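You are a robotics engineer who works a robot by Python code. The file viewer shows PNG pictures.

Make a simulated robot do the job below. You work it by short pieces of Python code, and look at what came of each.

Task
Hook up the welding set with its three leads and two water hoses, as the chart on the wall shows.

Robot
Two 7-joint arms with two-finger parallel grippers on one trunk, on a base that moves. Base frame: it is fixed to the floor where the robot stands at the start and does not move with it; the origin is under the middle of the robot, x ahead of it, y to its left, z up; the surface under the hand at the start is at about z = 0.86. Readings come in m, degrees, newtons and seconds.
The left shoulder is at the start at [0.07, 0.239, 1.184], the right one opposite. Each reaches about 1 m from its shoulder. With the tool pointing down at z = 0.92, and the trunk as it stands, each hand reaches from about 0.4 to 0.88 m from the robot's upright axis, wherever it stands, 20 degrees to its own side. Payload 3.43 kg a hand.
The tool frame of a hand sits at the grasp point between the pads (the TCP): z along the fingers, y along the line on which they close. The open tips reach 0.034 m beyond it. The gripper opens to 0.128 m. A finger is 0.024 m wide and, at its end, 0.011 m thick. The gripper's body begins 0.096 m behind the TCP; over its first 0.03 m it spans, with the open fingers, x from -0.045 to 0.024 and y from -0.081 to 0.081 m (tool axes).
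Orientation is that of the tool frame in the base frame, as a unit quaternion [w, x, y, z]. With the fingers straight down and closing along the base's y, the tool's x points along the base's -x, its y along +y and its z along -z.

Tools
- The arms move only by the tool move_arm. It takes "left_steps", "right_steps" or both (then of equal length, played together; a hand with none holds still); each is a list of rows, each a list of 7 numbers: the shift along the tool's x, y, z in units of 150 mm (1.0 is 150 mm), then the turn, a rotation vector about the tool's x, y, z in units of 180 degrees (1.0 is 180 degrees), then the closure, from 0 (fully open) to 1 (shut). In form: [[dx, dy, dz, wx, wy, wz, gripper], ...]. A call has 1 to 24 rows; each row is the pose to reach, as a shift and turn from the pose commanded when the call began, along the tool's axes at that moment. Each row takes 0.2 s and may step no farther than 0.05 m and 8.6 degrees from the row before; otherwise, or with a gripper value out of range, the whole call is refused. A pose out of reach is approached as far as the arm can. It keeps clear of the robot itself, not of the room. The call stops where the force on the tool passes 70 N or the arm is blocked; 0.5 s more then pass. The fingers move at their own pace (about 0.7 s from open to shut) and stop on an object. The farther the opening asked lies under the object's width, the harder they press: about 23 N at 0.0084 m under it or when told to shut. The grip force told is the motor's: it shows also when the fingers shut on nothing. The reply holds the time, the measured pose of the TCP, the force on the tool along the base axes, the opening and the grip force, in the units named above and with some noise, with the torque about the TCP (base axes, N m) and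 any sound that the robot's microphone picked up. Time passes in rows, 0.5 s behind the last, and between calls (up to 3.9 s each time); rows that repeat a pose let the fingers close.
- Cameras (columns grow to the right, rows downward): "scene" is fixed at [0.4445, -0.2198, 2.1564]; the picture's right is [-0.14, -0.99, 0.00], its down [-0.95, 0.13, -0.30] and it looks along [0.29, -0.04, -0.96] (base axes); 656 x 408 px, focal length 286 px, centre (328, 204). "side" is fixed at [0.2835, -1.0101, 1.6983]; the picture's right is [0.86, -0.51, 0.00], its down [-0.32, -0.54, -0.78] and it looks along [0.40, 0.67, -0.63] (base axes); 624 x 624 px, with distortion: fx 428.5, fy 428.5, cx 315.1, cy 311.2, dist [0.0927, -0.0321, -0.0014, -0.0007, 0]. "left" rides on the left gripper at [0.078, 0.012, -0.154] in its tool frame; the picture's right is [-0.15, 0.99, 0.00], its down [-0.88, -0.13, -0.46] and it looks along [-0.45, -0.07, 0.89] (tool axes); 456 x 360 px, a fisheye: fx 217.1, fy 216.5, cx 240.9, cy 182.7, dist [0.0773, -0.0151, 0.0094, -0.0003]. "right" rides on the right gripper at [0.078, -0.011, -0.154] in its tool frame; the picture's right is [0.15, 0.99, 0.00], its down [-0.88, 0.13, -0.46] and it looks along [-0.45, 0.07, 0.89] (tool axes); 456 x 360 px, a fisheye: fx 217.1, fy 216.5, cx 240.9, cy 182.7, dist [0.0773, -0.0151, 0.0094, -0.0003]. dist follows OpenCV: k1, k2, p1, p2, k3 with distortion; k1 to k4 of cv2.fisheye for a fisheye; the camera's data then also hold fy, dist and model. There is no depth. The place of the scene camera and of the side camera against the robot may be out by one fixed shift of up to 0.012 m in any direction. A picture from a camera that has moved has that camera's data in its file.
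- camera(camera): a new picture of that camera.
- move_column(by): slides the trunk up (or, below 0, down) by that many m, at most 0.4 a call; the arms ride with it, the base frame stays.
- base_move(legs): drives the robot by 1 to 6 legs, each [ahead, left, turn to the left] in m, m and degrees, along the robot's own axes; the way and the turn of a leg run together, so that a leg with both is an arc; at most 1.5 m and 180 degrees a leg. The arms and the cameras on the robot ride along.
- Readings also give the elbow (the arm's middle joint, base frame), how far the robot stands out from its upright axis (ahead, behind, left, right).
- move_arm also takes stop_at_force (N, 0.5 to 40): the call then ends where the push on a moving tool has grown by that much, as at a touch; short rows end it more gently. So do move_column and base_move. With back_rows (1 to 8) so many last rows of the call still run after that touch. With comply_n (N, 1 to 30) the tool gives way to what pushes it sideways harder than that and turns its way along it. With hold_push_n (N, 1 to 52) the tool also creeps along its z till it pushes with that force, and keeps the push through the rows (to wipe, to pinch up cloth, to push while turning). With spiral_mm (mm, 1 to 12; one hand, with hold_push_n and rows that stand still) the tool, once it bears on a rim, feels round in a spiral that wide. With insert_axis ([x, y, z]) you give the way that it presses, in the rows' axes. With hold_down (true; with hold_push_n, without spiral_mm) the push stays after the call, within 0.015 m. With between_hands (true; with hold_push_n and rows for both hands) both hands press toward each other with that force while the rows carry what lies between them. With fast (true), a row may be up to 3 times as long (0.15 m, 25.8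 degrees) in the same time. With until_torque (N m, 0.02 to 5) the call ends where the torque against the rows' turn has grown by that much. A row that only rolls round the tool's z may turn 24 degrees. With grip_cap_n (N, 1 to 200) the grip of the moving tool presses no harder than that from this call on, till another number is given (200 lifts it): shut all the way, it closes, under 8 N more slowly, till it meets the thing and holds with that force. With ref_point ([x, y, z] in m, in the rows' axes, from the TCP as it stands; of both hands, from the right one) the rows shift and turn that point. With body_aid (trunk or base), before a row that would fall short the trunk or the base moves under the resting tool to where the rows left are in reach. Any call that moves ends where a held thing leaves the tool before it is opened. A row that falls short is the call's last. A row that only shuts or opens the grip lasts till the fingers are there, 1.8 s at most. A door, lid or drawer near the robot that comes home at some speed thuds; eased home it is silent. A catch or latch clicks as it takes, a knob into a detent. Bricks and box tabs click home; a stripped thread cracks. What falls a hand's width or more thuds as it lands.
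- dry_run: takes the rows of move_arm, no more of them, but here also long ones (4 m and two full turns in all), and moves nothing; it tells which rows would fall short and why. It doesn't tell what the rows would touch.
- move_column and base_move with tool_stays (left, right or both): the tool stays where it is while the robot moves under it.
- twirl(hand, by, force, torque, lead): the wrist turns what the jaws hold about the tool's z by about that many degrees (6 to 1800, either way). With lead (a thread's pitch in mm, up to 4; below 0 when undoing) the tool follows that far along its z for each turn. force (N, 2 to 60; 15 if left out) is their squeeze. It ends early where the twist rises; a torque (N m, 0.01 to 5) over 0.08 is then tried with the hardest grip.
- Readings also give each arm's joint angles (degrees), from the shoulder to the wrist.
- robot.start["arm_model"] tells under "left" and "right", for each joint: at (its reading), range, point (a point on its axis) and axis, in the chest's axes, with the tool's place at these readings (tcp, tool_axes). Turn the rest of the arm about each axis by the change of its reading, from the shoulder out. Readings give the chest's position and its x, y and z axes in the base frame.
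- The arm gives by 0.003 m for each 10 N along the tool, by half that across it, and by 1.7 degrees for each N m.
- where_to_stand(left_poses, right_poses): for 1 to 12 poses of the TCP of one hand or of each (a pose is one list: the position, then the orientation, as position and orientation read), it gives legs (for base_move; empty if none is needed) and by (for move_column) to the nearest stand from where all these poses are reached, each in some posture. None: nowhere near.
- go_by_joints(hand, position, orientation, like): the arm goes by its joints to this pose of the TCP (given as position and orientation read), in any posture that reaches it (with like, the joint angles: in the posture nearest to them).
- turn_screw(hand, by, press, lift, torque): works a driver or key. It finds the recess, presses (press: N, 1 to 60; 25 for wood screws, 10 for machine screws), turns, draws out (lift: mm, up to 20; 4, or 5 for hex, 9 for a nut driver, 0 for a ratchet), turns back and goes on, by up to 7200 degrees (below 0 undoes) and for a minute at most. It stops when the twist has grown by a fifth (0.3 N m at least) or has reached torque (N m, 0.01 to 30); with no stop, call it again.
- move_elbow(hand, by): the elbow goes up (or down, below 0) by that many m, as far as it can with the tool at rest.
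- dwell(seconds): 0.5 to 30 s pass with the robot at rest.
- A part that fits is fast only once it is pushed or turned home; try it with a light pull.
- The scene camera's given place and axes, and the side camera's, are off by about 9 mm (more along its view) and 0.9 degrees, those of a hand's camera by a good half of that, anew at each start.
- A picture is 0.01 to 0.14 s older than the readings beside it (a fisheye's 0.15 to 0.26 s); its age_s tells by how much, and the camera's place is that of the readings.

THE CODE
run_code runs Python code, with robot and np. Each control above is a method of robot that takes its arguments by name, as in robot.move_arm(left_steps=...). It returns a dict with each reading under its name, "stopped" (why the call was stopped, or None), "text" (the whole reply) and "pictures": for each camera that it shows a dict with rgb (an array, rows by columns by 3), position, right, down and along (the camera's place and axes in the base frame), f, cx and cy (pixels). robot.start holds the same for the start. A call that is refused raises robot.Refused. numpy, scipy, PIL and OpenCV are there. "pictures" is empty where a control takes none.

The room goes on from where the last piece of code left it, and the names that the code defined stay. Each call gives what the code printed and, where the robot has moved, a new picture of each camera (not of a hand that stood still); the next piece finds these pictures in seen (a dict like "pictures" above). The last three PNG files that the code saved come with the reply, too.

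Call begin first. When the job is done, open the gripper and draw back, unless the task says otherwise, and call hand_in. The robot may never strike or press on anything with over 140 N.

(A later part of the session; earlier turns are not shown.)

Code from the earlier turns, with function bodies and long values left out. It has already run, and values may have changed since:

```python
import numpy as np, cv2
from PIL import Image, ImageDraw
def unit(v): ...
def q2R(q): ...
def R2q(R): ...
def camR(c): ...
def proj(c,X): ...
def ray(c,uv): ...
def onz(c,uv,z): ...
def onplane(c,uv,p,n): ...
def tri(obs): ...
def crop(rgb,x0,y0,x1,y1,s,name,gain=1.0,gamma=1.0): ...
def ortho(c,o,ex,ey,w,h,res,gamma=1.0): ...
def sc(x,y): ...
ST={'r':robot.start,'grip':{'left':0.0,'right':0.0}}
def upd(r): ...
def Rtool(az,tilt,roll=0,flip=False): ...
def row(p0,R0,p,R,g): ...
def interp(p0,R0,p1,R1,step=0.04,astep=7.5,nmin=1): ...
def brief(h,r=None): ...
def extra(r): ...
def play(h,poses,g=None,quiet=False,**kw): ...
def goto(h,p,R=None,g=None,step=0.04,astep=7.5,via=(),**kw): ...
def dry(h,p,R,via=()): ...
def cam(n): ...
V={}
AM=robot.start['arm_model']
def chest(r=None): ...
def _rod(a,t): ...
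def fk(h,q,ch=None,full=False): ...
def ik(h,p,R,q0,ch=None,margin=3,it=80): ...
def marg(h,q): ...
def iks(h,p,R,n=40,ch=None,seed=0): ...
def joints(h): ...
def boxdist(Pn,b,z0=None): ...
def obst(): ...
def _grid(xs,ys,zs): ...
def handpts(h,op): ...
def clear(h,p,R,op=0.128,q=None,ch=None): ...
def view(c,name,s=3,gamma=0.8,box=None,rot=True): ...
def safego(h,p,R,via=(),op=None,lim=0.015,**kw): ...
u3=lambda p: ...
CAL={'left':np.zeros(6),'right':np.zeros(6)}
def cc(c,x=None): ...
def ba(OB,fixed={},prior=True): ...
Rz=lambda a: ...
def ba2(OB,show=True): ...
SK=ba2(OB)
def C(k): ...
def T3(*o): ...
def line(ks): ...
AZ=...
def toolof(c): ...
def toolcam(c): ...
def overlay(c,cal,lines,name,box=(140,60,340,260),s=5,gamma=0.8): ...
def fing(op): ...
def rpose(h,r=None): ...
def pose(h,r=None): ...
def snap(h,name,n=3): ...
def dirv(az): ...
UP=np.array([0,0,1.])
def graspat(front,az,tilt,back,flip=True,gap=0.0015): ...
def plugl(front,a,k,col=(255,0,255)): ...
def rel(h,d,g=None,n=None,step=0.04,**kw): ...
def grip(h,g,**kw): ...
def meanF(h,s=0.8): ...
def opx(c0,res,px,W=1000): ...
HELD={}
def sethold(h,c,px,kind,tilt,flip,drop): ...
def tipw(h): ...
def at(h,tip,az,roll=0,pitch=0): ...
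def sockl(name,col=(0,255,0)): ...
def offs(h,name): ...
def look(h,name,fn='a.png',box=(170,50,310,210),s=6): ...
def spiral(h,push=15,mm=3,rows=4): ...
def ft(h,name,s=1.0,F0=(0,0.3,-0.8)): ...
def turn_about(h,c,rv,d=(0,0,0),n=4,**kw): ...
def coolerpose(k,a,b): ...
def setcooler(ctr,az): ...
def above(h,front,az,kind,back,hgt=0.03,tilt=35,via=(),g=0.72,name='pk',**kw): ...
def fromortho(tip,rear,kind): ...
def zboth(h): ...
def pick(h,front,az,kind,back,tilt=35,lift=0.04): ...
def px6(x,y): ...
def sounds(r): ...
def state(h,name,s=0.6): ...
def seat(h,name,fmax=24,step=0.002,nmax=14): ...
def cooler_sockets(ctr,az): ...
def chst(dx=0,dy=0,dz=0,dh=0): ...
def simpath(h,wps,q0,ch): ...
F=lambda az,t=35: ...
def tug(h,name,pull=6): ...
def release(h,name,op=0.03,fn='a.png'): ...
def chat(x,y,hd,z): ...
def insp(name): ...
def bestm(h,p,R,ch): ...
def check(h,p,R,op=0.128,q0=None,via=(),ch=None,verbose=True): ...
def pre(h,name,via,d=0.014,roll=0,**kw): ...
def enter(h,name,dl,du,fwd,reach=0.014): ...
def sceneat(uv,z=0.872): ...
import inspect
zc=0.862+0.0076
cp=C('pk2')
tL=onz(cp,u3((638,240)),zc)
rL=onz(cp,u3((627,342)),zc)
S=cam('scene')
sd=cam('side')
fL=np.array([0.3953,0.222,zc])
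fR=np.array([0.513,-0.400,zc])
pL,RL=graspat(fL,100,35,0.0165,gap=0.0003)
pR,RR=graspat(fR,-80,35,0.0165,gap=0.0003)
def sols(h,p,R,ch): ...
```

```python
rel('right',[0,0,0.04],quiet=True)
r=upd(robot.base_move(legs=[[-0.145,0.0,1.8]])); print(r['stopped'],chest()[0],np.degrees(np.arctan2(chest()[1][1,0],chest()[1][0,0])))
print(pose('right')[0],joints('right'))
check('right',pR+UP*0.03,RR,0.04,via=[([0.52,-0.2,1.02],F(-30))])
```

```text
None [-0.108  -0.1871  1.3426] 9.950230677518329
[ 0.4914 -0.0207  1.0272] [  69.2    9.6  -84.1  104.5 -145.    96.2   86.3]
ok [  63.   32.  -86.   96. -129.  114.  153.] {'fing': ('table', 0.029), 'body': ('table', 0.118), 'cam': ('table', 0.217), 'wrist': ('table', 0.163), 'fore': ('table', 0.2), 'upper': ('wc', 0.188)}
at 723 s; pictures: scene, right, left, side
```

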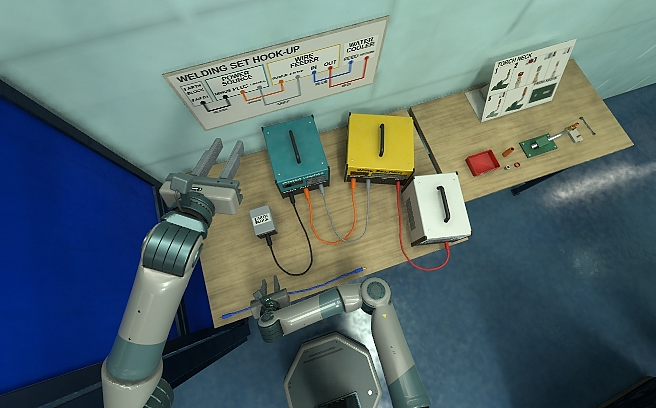

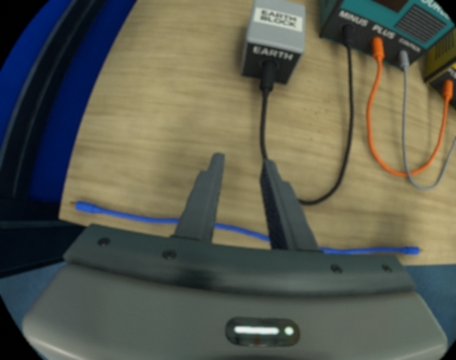

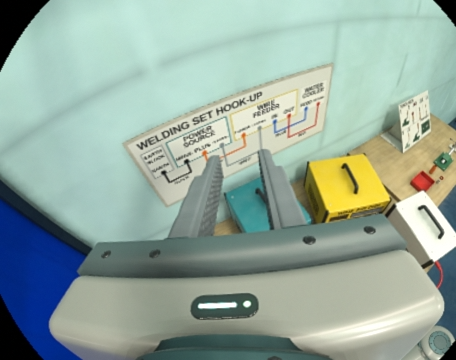

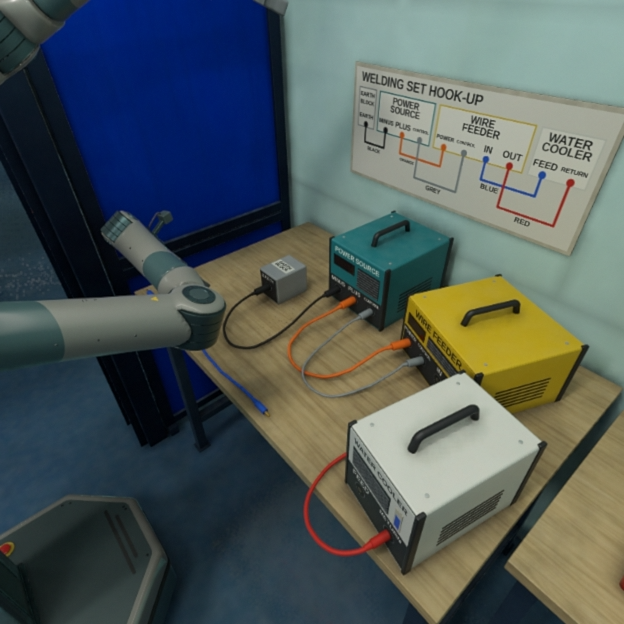

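```python
r=upd(robot.move_elbow(hand='right',by=0.07)); print(r['stopped'],joints('right'))
S=cam('scene'); Image.fromarray(S['rgb']).crop((330,250,390,290)).resize((1200,800),Image.LANCZOS).save('b.png')
c=above('right',fR,-80,'hose',0.0165,via=[([0.52,-0.2,1.02],F(-30))],g=0.75)
```

```text
None [  78.9    9.6  -95.6  104.5 -137.8   88.8   95.7]
ok [  64.   32.  -86.   96. -129.  114.  153.] {'fing': ('table', 0.029), 'body': ('table', 0.118), 'cam': ('table', 0.217), 'wrist': ('table', 0.163), 'fore': ('table', 0.2), 'upper': ('wc', 0.189)}
right t 727.5 p [0.5109, -0.3619, 0.9291] F [-0.4, 0.0, 0.4] T [-0.04, 0.04, -0.01] open 0.0317 gf 0.1 J [74.2, 30.6, -101.3, 95.9, -118.5, 105.2, 159.5]  
    right joints allow a turn about the tool's z of: [20.0, -340.0]
at 728 s; pictures: scene, right, side, b.png, a.png
```

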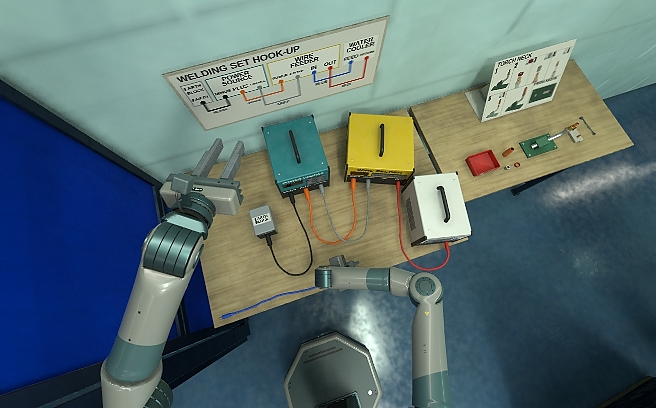

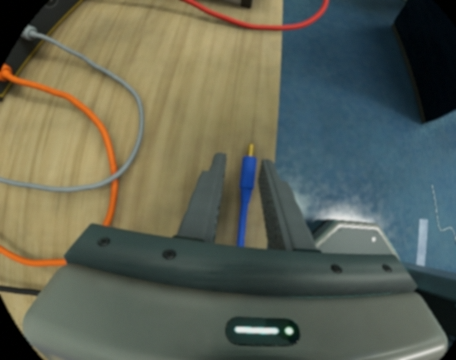

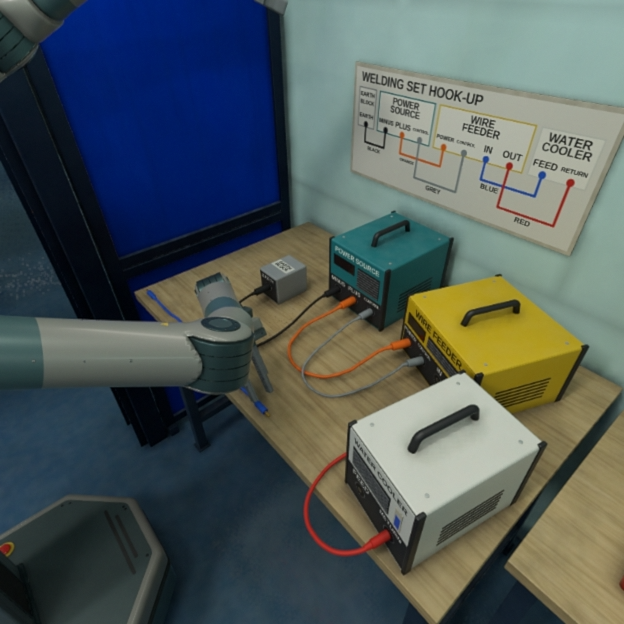

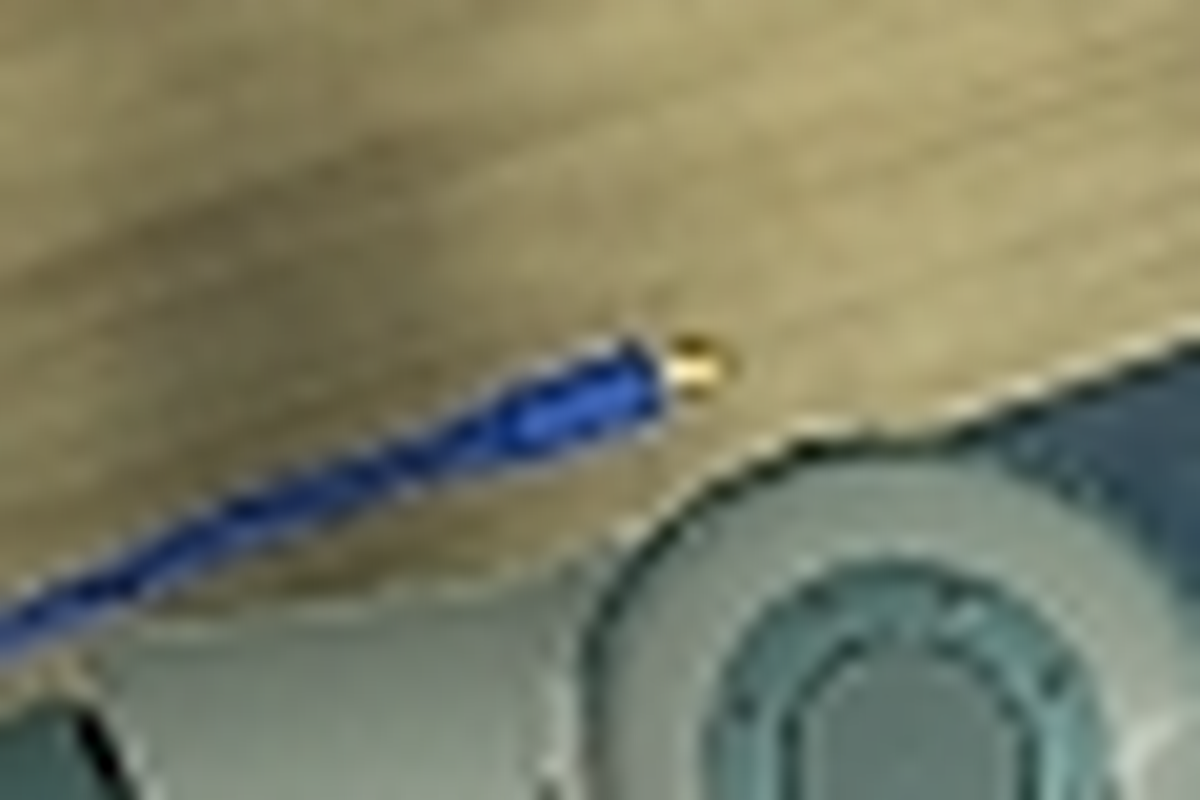

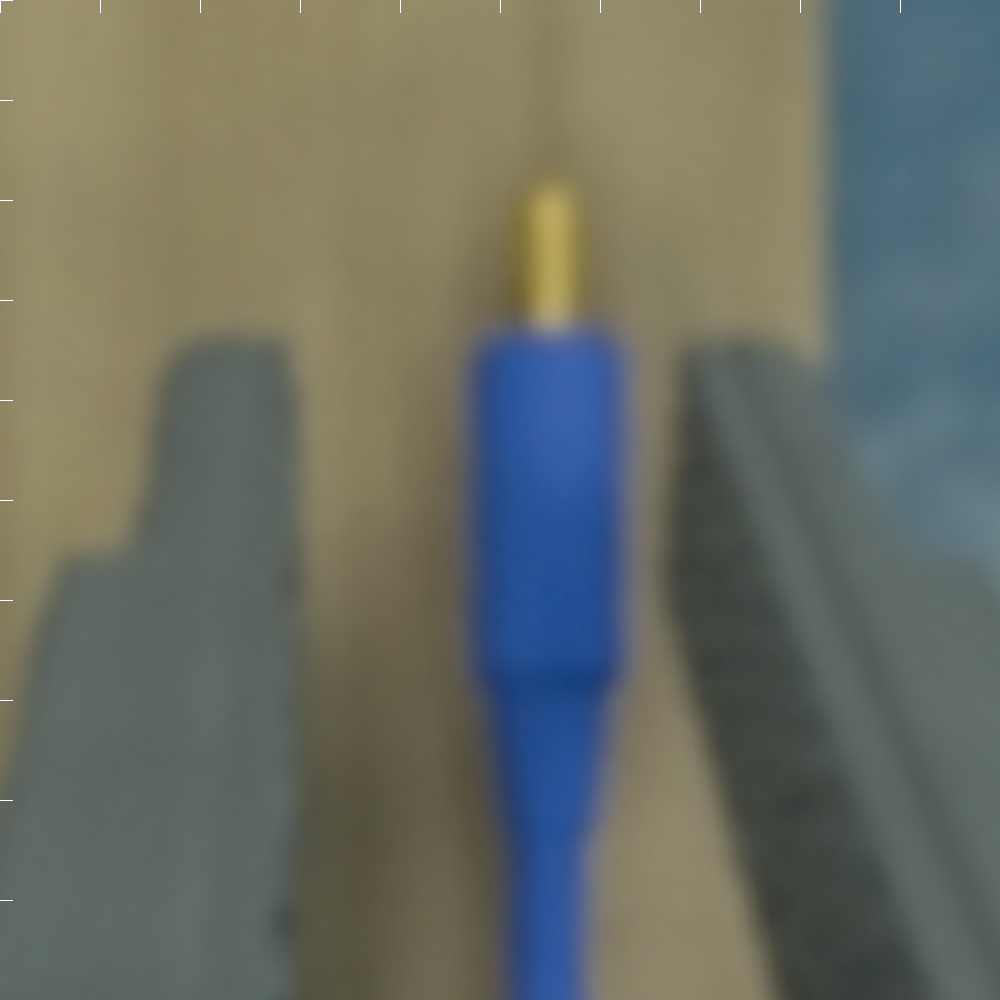

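```python
front,az=fromortho((552,181),(548,687),'hose'); pick('right',front,az,'hose',0.0165,lift=0.025)
```

```text
len 0.0506 az -80.5 front [ 0.5082 -0.402   0.8696]
touch z-pg -0.0029 [ 0.16 -0.1   1.9 ]
opening 0.0138 F [-0.5, -0.33, 1.73] z 0.8945 0.8956 planned 0.8965
F [ 0.06  0.56 -0.38]
drop 0.02549390511765309
at 736 s; pictures: scene, right, side, a.png
```

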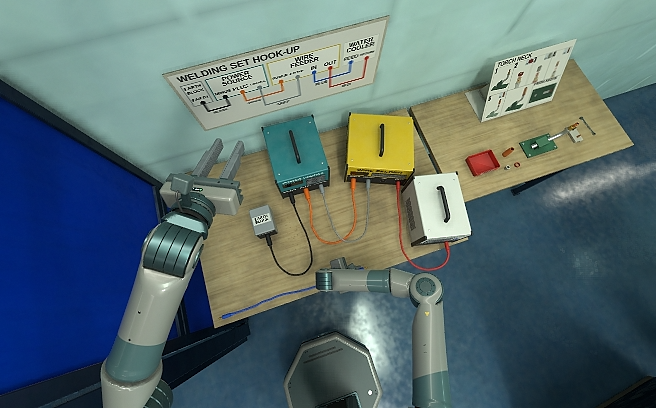

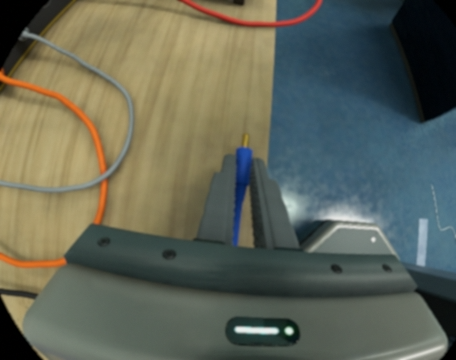

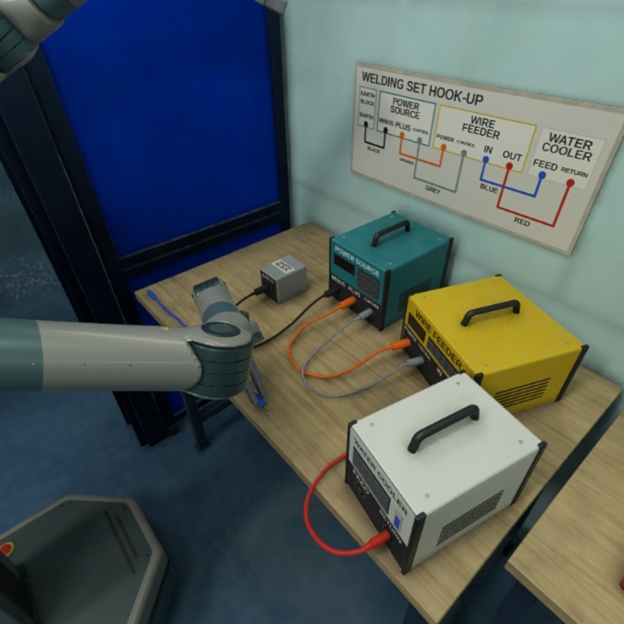

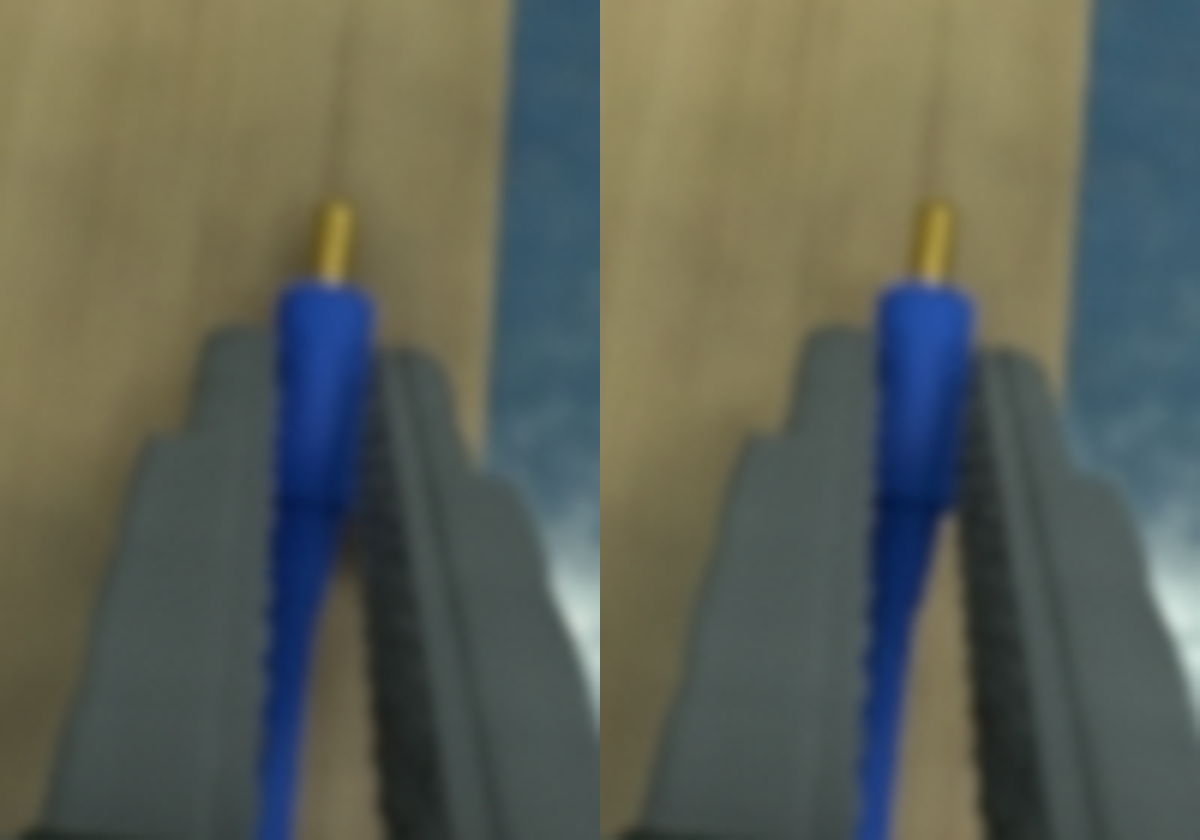

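```python
sethold('right',V['g2'],px6(937,207),'hose',35,True,0.0261)
p,R=pose('right'); d=dirv(-80)*0.16+dirv(10)*0.025
cl=clear('right',p+d,R,0.02,joints('right'),chst(d[0],d[1])); print(cl)
assert min(v[1] for v in cl.values())>0.015
r=upd(robot.base_move(legs=[[0.025,-0.16,0]])); print(r['stopped'],chest()[0],np.degrees(np.arctan2(chest()[1][1,0],chest()[1][0,0])),pose('right')[0],r['right_opening'])
S=cam('scene'); Image.fromarray(S['rgb']).crop((200,210,440,350)).resize((1440,840),Image.LANCZOS).save('a.png')
```

```text
tip in tool [ 0.028  -0.0016  0.0515] ahead of TCP 0.052438540517956364
{'fing': ('table', 0.022), 'body': ('table', 0.111), 'cam': ('wc', 0.134), 'wrist': ('table', 0.156), 'fore': ('wc', 0.119), 'upper': ('wc', 0.146)}
None [-0.0555 -0.3442  1.3449] 9.689337589940047 [ 0.5498 -0.5236  0.919 ] 0.0138
at 738 s; pictures: scene, right, left, side, a.png
```

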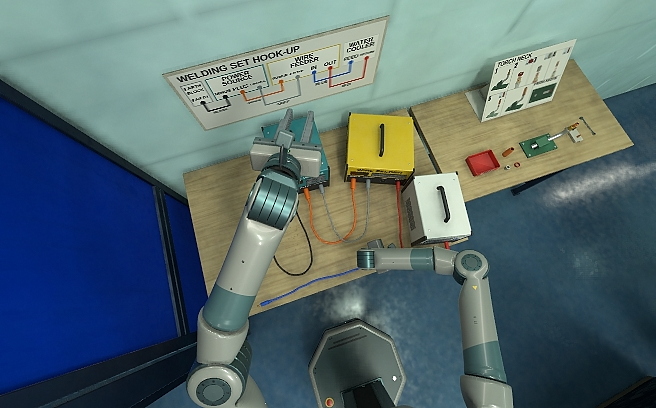

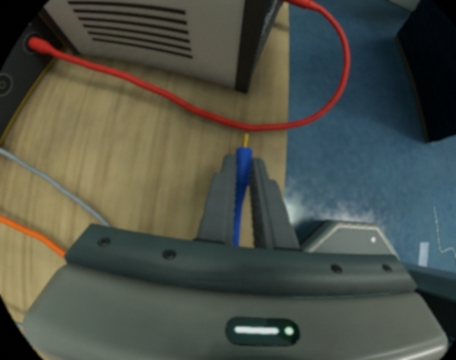

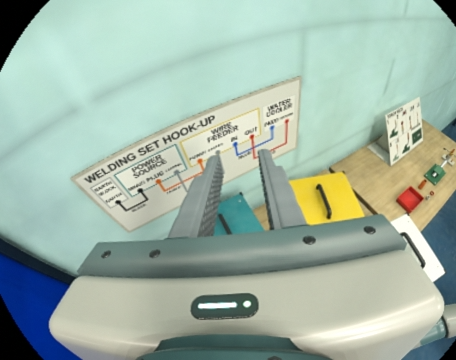

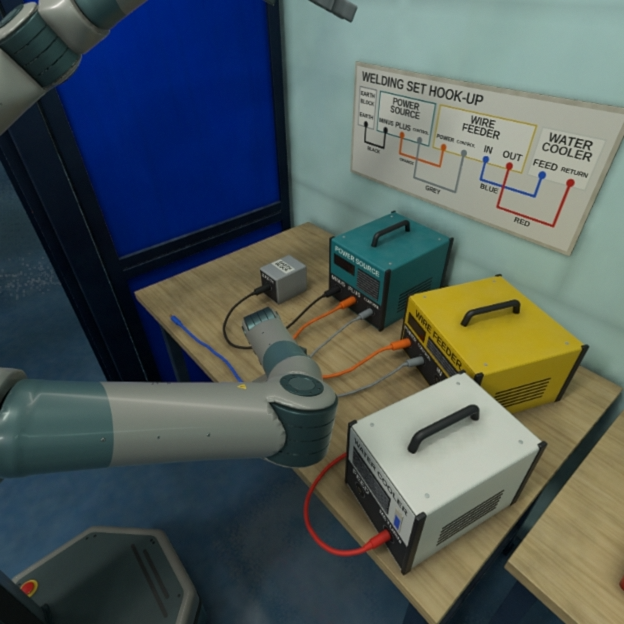

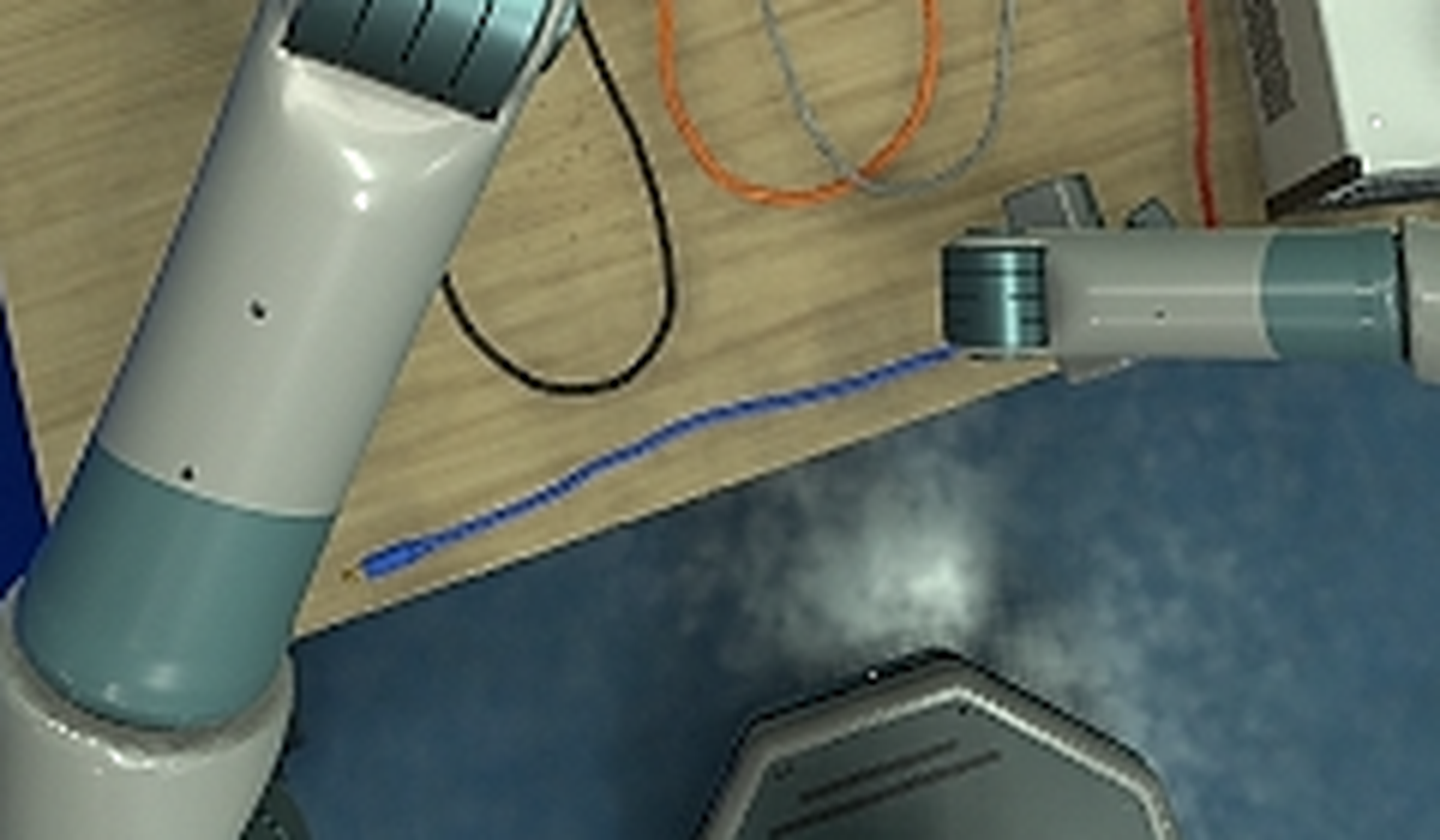

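```python
fL=sceneat((260.4,305.1),zc); rL=sceneat((268.3,302),zc); print(fL,rL,np.degrees(np.arctan2(*(fL-rL)[[1,0]])))
fL=np.array([0.4255,0.066,zc])
def armpts(h,q,ch=None):
    p,R,J=fk(h,q,ch,True); pts=[]
    for a,b in((J[1],J[3]),(J[3],J[5]),(J[5],p)):
        pts+=[a+(b-a)*t for t in np.linspace(0,1,8)]
    pts+=[p+R@np.array(v) for v in([0.078,0,-0.154],[0,0.05,-0.11],[0,-0.05,-0.11])]
    return np.array(pts)
def armdist(qL,qR,ch=None):
    A=armpts('left',qL,ch); B=armpts('right',qR,ch); return np.min(np.linalg.norm(A[:,None]-B[None],axis=2))
def trace(h,wps,ch=None,q=None,p0=None,qo=None):
    o='right' if h=='left' else 'left'; qo=joints(o) if qo is None else qo
    q=joints(h) if q is None else q; a0_,R0=pose(h) if p0 is None else p0
    for p1,R1 in wps:
        allok=True; dm=9; w={}
        for a,b in interp(a0_,R0,np.array(p1,float),R1,0.02,5):
            q,ok=ik(h,a,b,q,ch,margin=0.5); allok&=ok
            dm=min(dm,armdist(q,qo,ch) if h=='left' else armdist(qo,q,ch))
            for k,v in clear(h,a,b,0.03,q,ch).items():
                if k not in w or v[1]<w[k][1]: w[k]=v
        print(allok,q.round(0),'elbow',fk(h,q,ch,True)[2][3].round(2),'arms',round(dm,3),sorted(w.items(),key=lambda t:t[1][1])[:3]); a0_,R0=np.array(p1,float),R1
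    return q
pL,RL=graspat(fL,101,35,0.0165,gap=0.0003)
viaL=[([0.68,0.0,1.25],F(15,60)),([0.52,0.04,1.06],F(60,35))]
trace('left',viaL+[(pL+UP*0.03,RL),(pL,RL)])
```

```text
[0.4211 0.0531 0.8696] [0.4289 0.019  0.8696] 102.92700935302696
Traceback (most recent call last):
  File "code106", line 25, in <module>
    trace('left',viaL+[(pL+UP*0.03,RL),(pL,RL)])
    ~~~~~^^^^^^^^^^^^^^^^^^^^^^^^^^^^^^^^^^^^^^^
  File "code106", line 18, in trace
    dm=min(dm,armdist(q,qo,ch) if h=='left' else armdist(qo,q,ch))
              ~~~~~~~^^^^^^^^^
  File "code106", line 10, in armdist
    A=armpts('left',qL,ch); B=armpts('right',qR,ch); return np.min(np.linalg.norm(A[:,None]-B[None],axis=2))
  File "code106", line 4, in armpts
    p,R,J=fk(h,q,ch,True); pts=[]
    ^^^^^
ValueError: too many values to unpack (expected 3)
at 738 s; pictures: none, as the robot has not moved
```

```python
def armpts(h,q,ch=None):
    o_=fk(h,q,ch,True); p,R,J=o_[0],o_[1],o_[2]; pts=[]
    for a,b in((J[1],J[3]),(J[3],J[5]),(J[5],p)):
        pts+=[a+(b-a)*t for t in np.linspace(0,1,8)]
    pts+=[p+R@np.array(v) for v in([0.078,0,-0.154],[0,0.05,-0.11],[0,-0.05,-0.11])]
    return np.array(pts)
print(armpts('right',joints('right'))[[0,7,15,23]])
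fL=np.array([0.424,0.060,zc]); pL,RL=graspat(fL,102,35,0.0165,gap=0.0003)
trace('left',viaL+[(pL+UP*0.03,RL),(pL,RL)])
```

```text
[[ 0.0493 -0.5671  1.3456]
 [ 0.4418 -0.6963  1.2279]
 [ 0.5286 -0.3887  1.1175]
 [ 0.5513 -0.5229  0.9247]]
True [ 104.   39. -106.  106. -143.   68.   89.] elbow [0.27 0.2  1.42] arms 0.374 [('upper', ('screen', 0.085)), ('fore', ('screen', 0.097)), ('fing', ('ps', 0.23))]
True [  90.   38. -105.  111. -124.   97.  126.] elbow [0.28 0.2  1.34] arms 0.341 [('upper', ('screen', 0.086)), ('fore', ('screen', 0.098)), ('fing', ('eb', 0.162))]
True [  74.   32. -102.  101. -117.  107.  166.] elbow [0.29 0.16 1.23] arms 0.289 [('fing', ('table', 0.029)), ('upper', ('screen', 0.095)), ('fore', ('screen', 0.107))]
True [  71.   31. -104.   98. -119.  104.  166.] elbow [0.29 0.16 1.21] arms 0.29 [('fing', ('table', -0.001)), ('body', ('table', 0.088)), ('upper', ('screen', 0.131))]
at 738 s; pictures: none, as the robot has not moved
```

```python
safego('left',*viaL[0],g=0.75,step=0.03); print(ST['r']['left_elbow'] if 'left_elbow' in ST['r'] else [k for k in ST['r'] if 'elb' in k])
safego('left',*viaL[1],step=0.03); print(fk('left',joints('left'),None,True)[2][3])
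c=above('left',fL,102,'hose',0.0165,g=0.75,step=0.02); print(fk('left',joints('left'),None,True)[2][3])
```

```text
ok [ 104.   39. -106.  106. -143.   68.   89.] {'fing': ('ps', 0.229), 'body': ('eb', 0.327), 'cam': ('ps', 0.409), 'wrist': ('eb', 0.374), 'fore': ('screen', 0.097), 'upper': ('screen', 0.085)}
left t 742.3 p [0.6782, 0.0014, 1.2465] F [0.3, 0.8, -0.6] T [0.0, -0.01, -0.01] open 0.0315 gf 0.1 J [104.2, 39.2, -105.9, 107.2, -143.3, 69.1, 89.2]  
    left joints allow a turn about the tool's z of: [290.0, -130.0]
[0.2632, 0.2036, 1.4188]
ok [  90.   38. -104.  111. -124.   97.  125.] {'fing': ('eb', 0.161), 'body': ('eb', 0.236), 'cam': ('eb', 0.308), 'wrist': ('table', 0.296), 'fore': ('screen', 0.098), 'upper': ('screen', 0.086)}
left t 744.8 p [0.5214, 0.0391, 1.0607] F [0.1, 1.1, -0.3] T [-0.04, -0.01, -0.04] open 0.0315 gf 0.0 J [88.7, 38.4, -103.6, 111.2, -124.8, 97.4, 125.5]  
    left joints allow a turn about the tool's z of: [310.0, -60.0]
[0.2772 0.2028 1.3346]
ok [  72.   32. -101.  101. -118.  107.  165.] {'fing': ('table', 0.029), 'body': ('table', 0.118), 'cam': ('table', 0.217), 'wrist': ('table', 0.163), 'fore': ('screen', 0.108), 'upper': ('screen', 0.096)}
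left t 747.2 p [0.4295, 0.0208, 0.9256] F [-0.6, -1.0, 0.4] T [0.0, 0.03, 0.0] open 0.0315 gf 0.0 J [71.3, 32.3, -100.3, 101.5, -118.9, 107.6, 165.6]  
    left joints allow a turn about the tool's z of: [340.0, -10.0]
[0.2858 0.1638 1.2257]
at 748 s; pictures: scene, left, side, a.png
```

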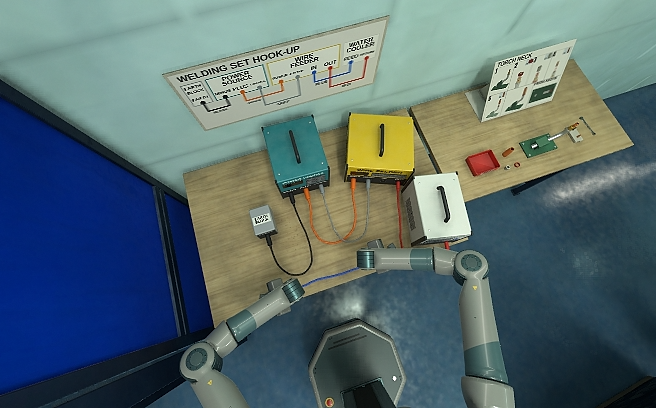

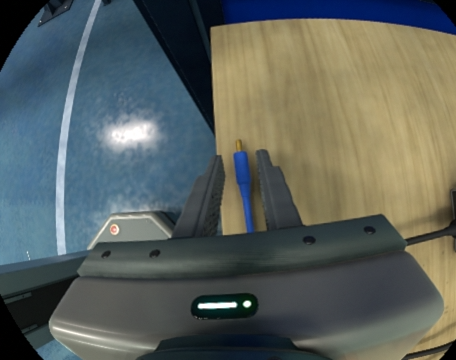

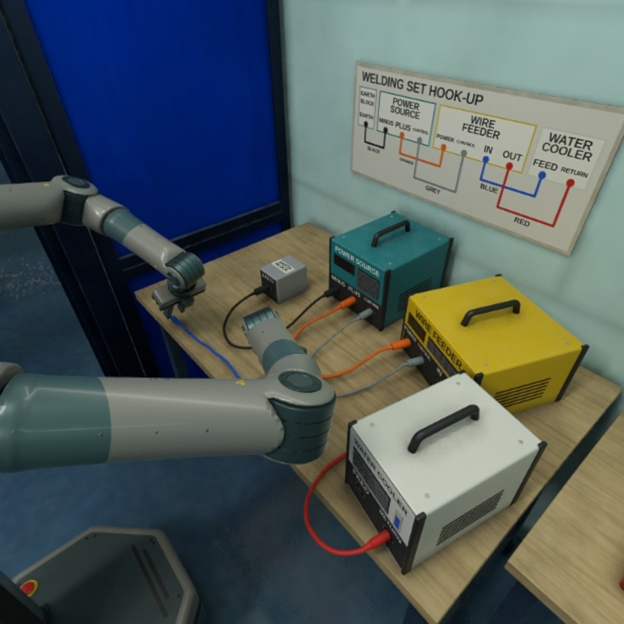

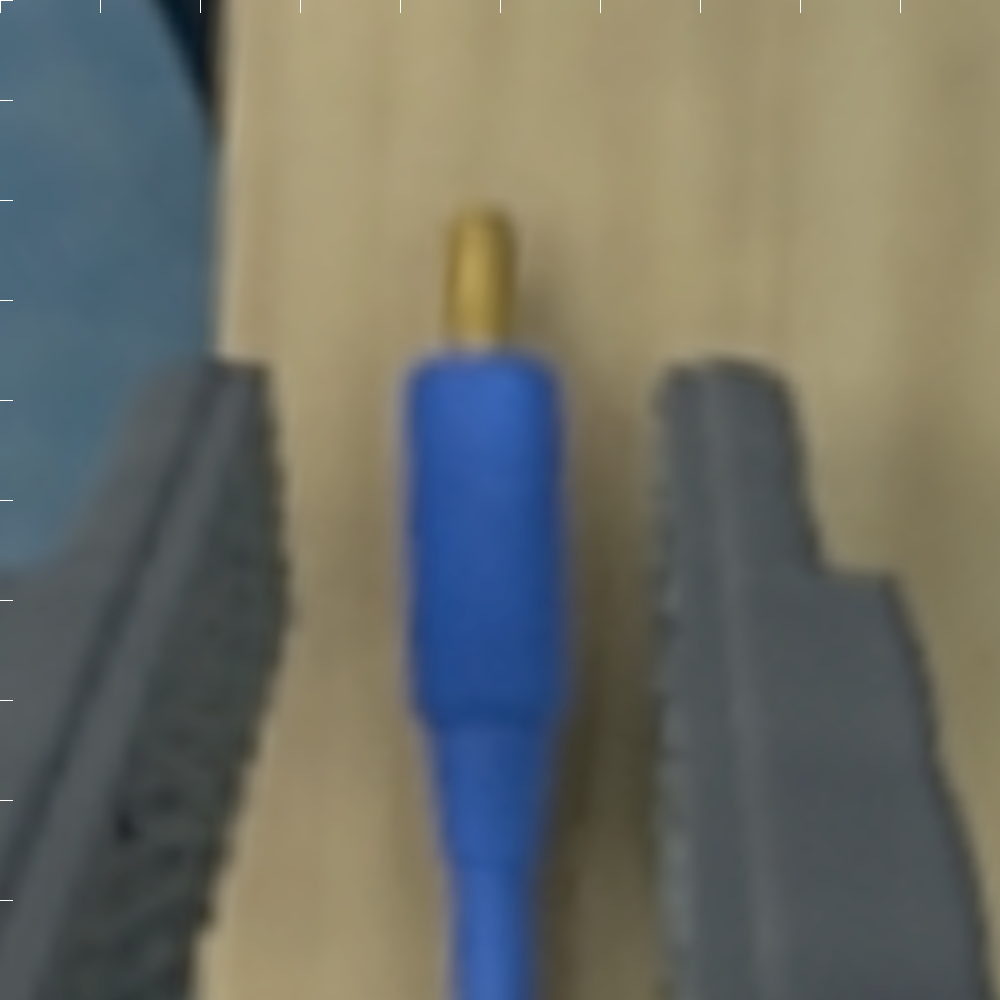

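```python
front,az=fromortho((480,206),(490,721),'hose'); pick('left',front,az,'hose',0.0165,lift=0.022); print(ST['r']['right_opening'],ST['r']['right_mean force'])
```

```text
len 0.0515 az 103.1 front [0.4227 0.0578 0.8696]
left t 751.9 p [0.4297, 0.0256, 0.8951] F [0.1, -0.5, -0.3] T [0.01, -0.02, 0.0] open 0.0315 gf 0.1 J [68.7, 31.6, -101.0, 98.1, -121.1, 105.4, 165.8] STOP stopped in row 11 (left hand): the force on the tool changed by as much as was asked; the commanded pose now lies on the row's line, as far along as the tool got
    left joints allow a turn about the tool's z of: [340.0, -10.0] | stopped in row 11 (left hand): the force on the tool changed by as much as was asked; the commanded pose now lies on the row's line, as far along as the tool got
touch z-pg -0.0016 [ 0.07 -0.15 -0.1 ]
opening 0.0136 F [0.05, 0.47, 0.67] z 0.8956 0.8953 planned 0.8965
F [ 0.23 -0.35 -0.5 ]
drop 0.026186539405195493
0.0138 [0.17, 0.35, -0.26]
at 756 s; pictures: scene, left, side, a.png
```

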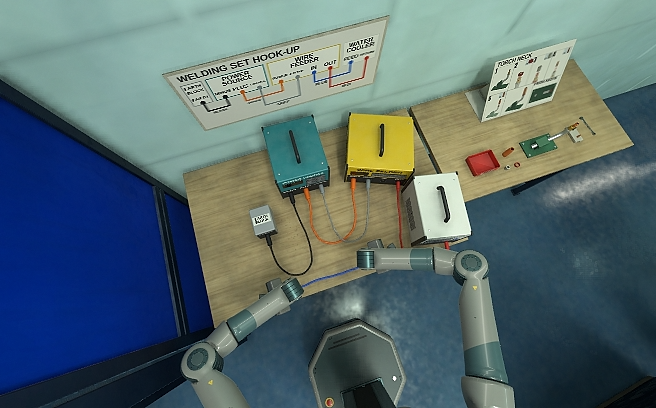

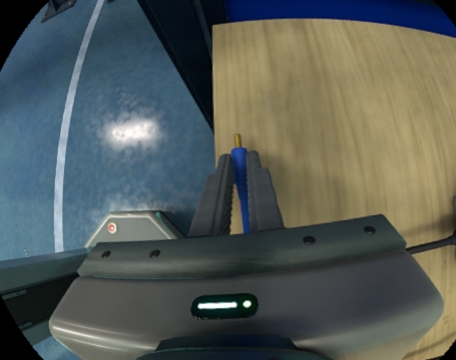

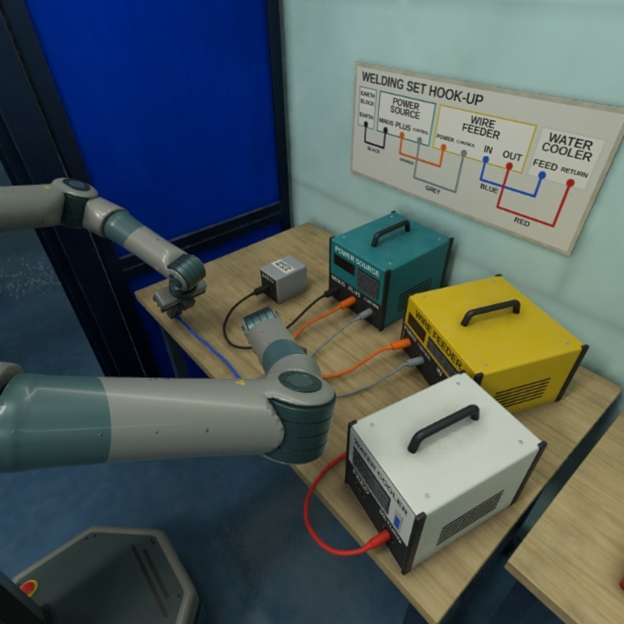

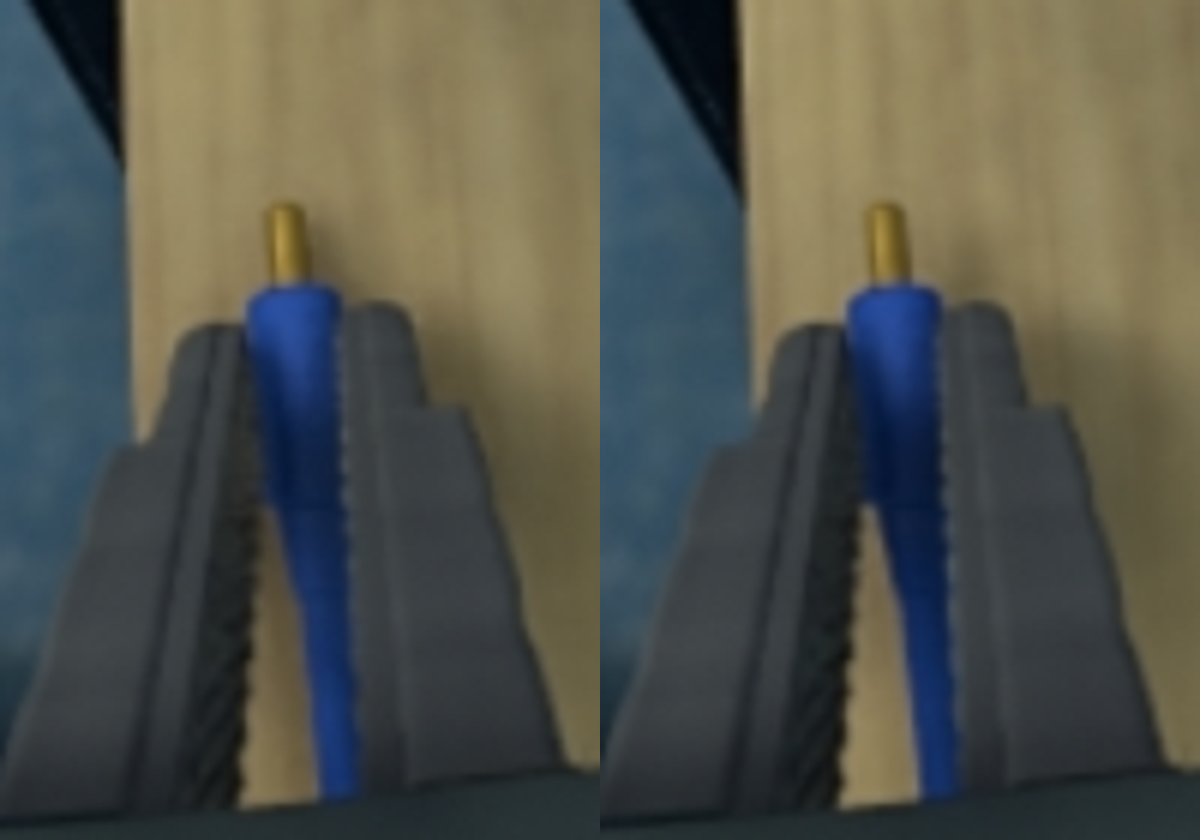

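```python
sethold('left',V['g2'],px6(884,208),'hose',35,True,0.0264)
def both_path(wL,wR,step=0.015,astep=4):
    (pl,Rl),(pr,Rr)=pose('left'),pose('right'); PL=[];PR=[]
    for (a,A),(b,B) in zip(wL,wR):
        a=np.array(a,float); b=np.array(b,float)
        n=max(len(interp(pl,Rl,a,A,step,astep)),len(interp(pr,Rr,b,B,step,astep)))
        x=interp(pl,Rl,a,A,9,999,n); y=interp(pr,Rr,b,B,9,999,n); assert len(x)==len(y)==n
        PL+=x; PR+=y; pl,Rl,pr,Rr=a,A,b,B
    return PL,PR
def both_check(PL,PR):
    qL,qR=joints('left'),joints('right'); w={}; dm=9; allok=True
    for (a,A),(b,B) in zip(PL,PR):
        qL,o1=ik('left',a,A,qL,None,margin=0.5); qR,o2=ik('right',b,B,qR,None,margin=0.5); allok&=o1 and o2; dm=min(dm,armdist(qL,qR))
        for h,p,R,q in(('left',a,A,qL),('right',b,B,qR)):
            for k,v in clear(h,p,R,0.015,q).items():
                if (h,k) not in w or v[1]<w[h,k][1]: w[h,k]=v
    print(allok,qL.round(0),qR.round(0),'arms',round(dm,3),sorted(w.items(),key=lambda t:t[1][1])[:5]); return allok and dm>0.16 and min(v[1] for v in w.values())>0.012
def both_play(PL,PR,**kw):
    for i in range(0,len(PL),24):
        (pl,Rl),(pr,Rr)=pose('left'),pose('right')
        r=upd(robot.move_arm(left_steps=[row(pl,Rl,a,A,1.0) for a,A in PL[i:i+24]],right_steps=[row(pr,Rr,a,A,1.0) for a,A in PR[i:i+24]],**kw))
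        print(r['stopped'],[(h,np.round(pose(h)[0],3),r[h+'_opening'],joints(h).round(0)) for h in('left','right')])
        if r['stopped']: break
    return r
print(row(*pose('left'),*pose('left'),1.0),ST['grip'])
pl,pr=pose('left')[0],pose('right')[0]; print(np.linalg.norm(pl-pr))
wL=[([0.445,0.008,0.965],F(78)),([0.465,-0.025,1.0],F(48)),([0.486,-0.069,1.0],F(15))]
wR=[([0.545,-0.512,0.965],F(-55)),([0.530,-0.478,1.0],F(-25)),([0.507,-0.431,1.0],F(7.7))]
for a,b in zip(wL,wR): print(np.linalg.norm(np.array(a[0])-b[0]).round(3))
PL,PR=both_path(wL,wR); print(len(PL),both_check(PL,PR))
```

```text
tip in tool [0.0244 0.0009 0.0493] ahead of TCP 0.048327425412382434
[0.0, 0.0, 0.0, -3.9366559232768856e-17, 8.909937277057664e-18, 4.020533084360724e-19, 1.0] {'left': 1.0, 'right': 1.0}
0.5605737789340355
0.53
0.458
0.363
True [  86.   38. -114.  125. -144.   77.  106.] [  87.   40. -118.  132. -148.   79.  109.] arms 0.256 [(('left', 'fing'), ('table', 0.027)), (('right', 'fing'), ('table', 0.028)), (('left', 'upper'), ('screen', 0.089)), (('left', 'fore'), ('screen', 0.101)), (('left', 'body'), ('table', 0.116))]
24 True
at 756 s; pictures: none, as the robot has not moved
```

```python
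r=both_play(PL,PR,stop_at_force=8)
print(r['left_force'] if 'left_force' in r else [k for k in r if 'force' in k])
```

```text
None [('left', array([ 0.484, -0.07 ,  1.002]), 0.0136, array([  86.,   38., -114.,  126., -145.,   78.,  107.])), ('right', array([ 0.508, -0.432,  1.001]), 0.0138, array([  86.,   40., -117.,  132., -148.,   79.,  108.]))]
['left_contact_force', 'left_finger_force', 'right_contact_force', 'right_finger_force']
at 763 s; pictures: scene, right, left, side
```

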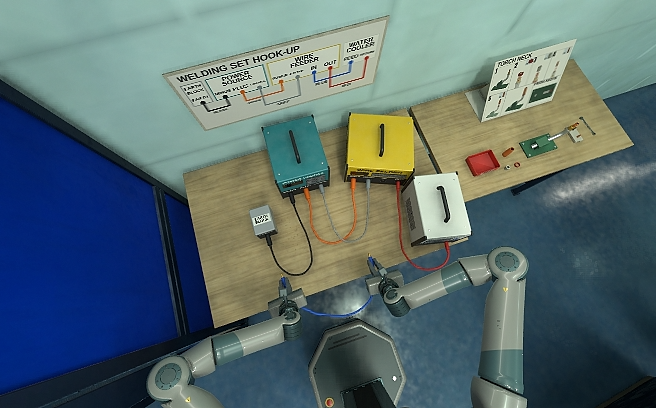

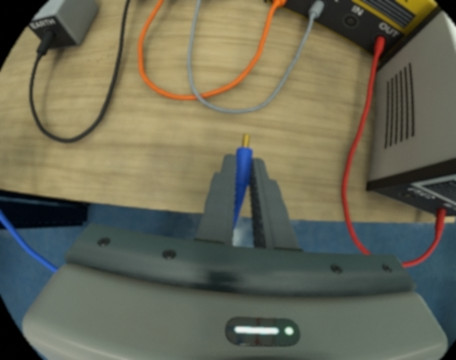

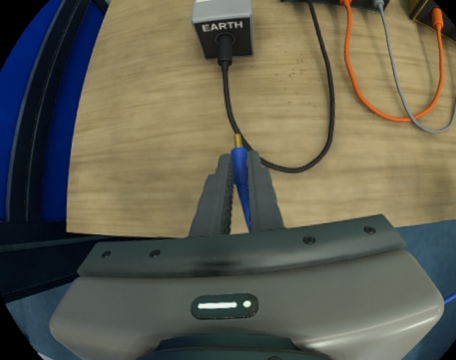

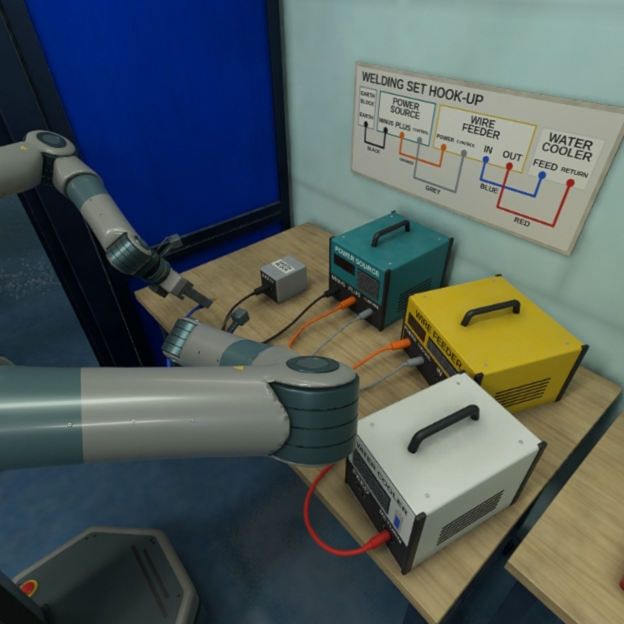

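```python
r=upd(robot.base_move(legs=[[-0.05,-0.15,0],[0,0,-9.7]])); print(r['stopped'],chest()[0],np.degrees(np.arctan2(chest()[1][1,0],chest()[1][0,0])),pose('right')[0],pose('left')[0])
p2,R2=at('right',SK['FEED']-dirv(AZ['FEED'])*0.014,AZ['FEED']); p3,R3=at('right',SK['FEED']+dirv(AZ['FEED'])*0.018,AZ['FEED'])
trace('right',[(p2,R2),(p3,R3)])
c=snap('right','feed0'); Image.fromarray(c['rgb']).resize((1368,1080),Image.LANCZOS).save('a.png')
```

```text
None [-0.0819 -0.504   1.3562] -0.30939420208238483 [ 0.4605 -0.6902  1.0021] [ 0.4982 -0.3264  1.0005]
True [  81.   38. -118.  119. -152.   70.  105.] elbow [ 0.33 -0.98  1.29] arms 0.258 [('fing', ('wc', 0.038)), ('cam', ('wc', 0.092)), ('body', ('wc', 0.103))]
True [  82.   37. -118.  113. -149.   66.  102.] elbow [ 0.34 -0.98  1.29] arms 0.267 [('fing', ('wc', 0.006)), ('body', ('wc', 0.071)), ('cam', ('wc', 0.071))]
at 766 s; pictures: scene, right, left, side, a.png
```

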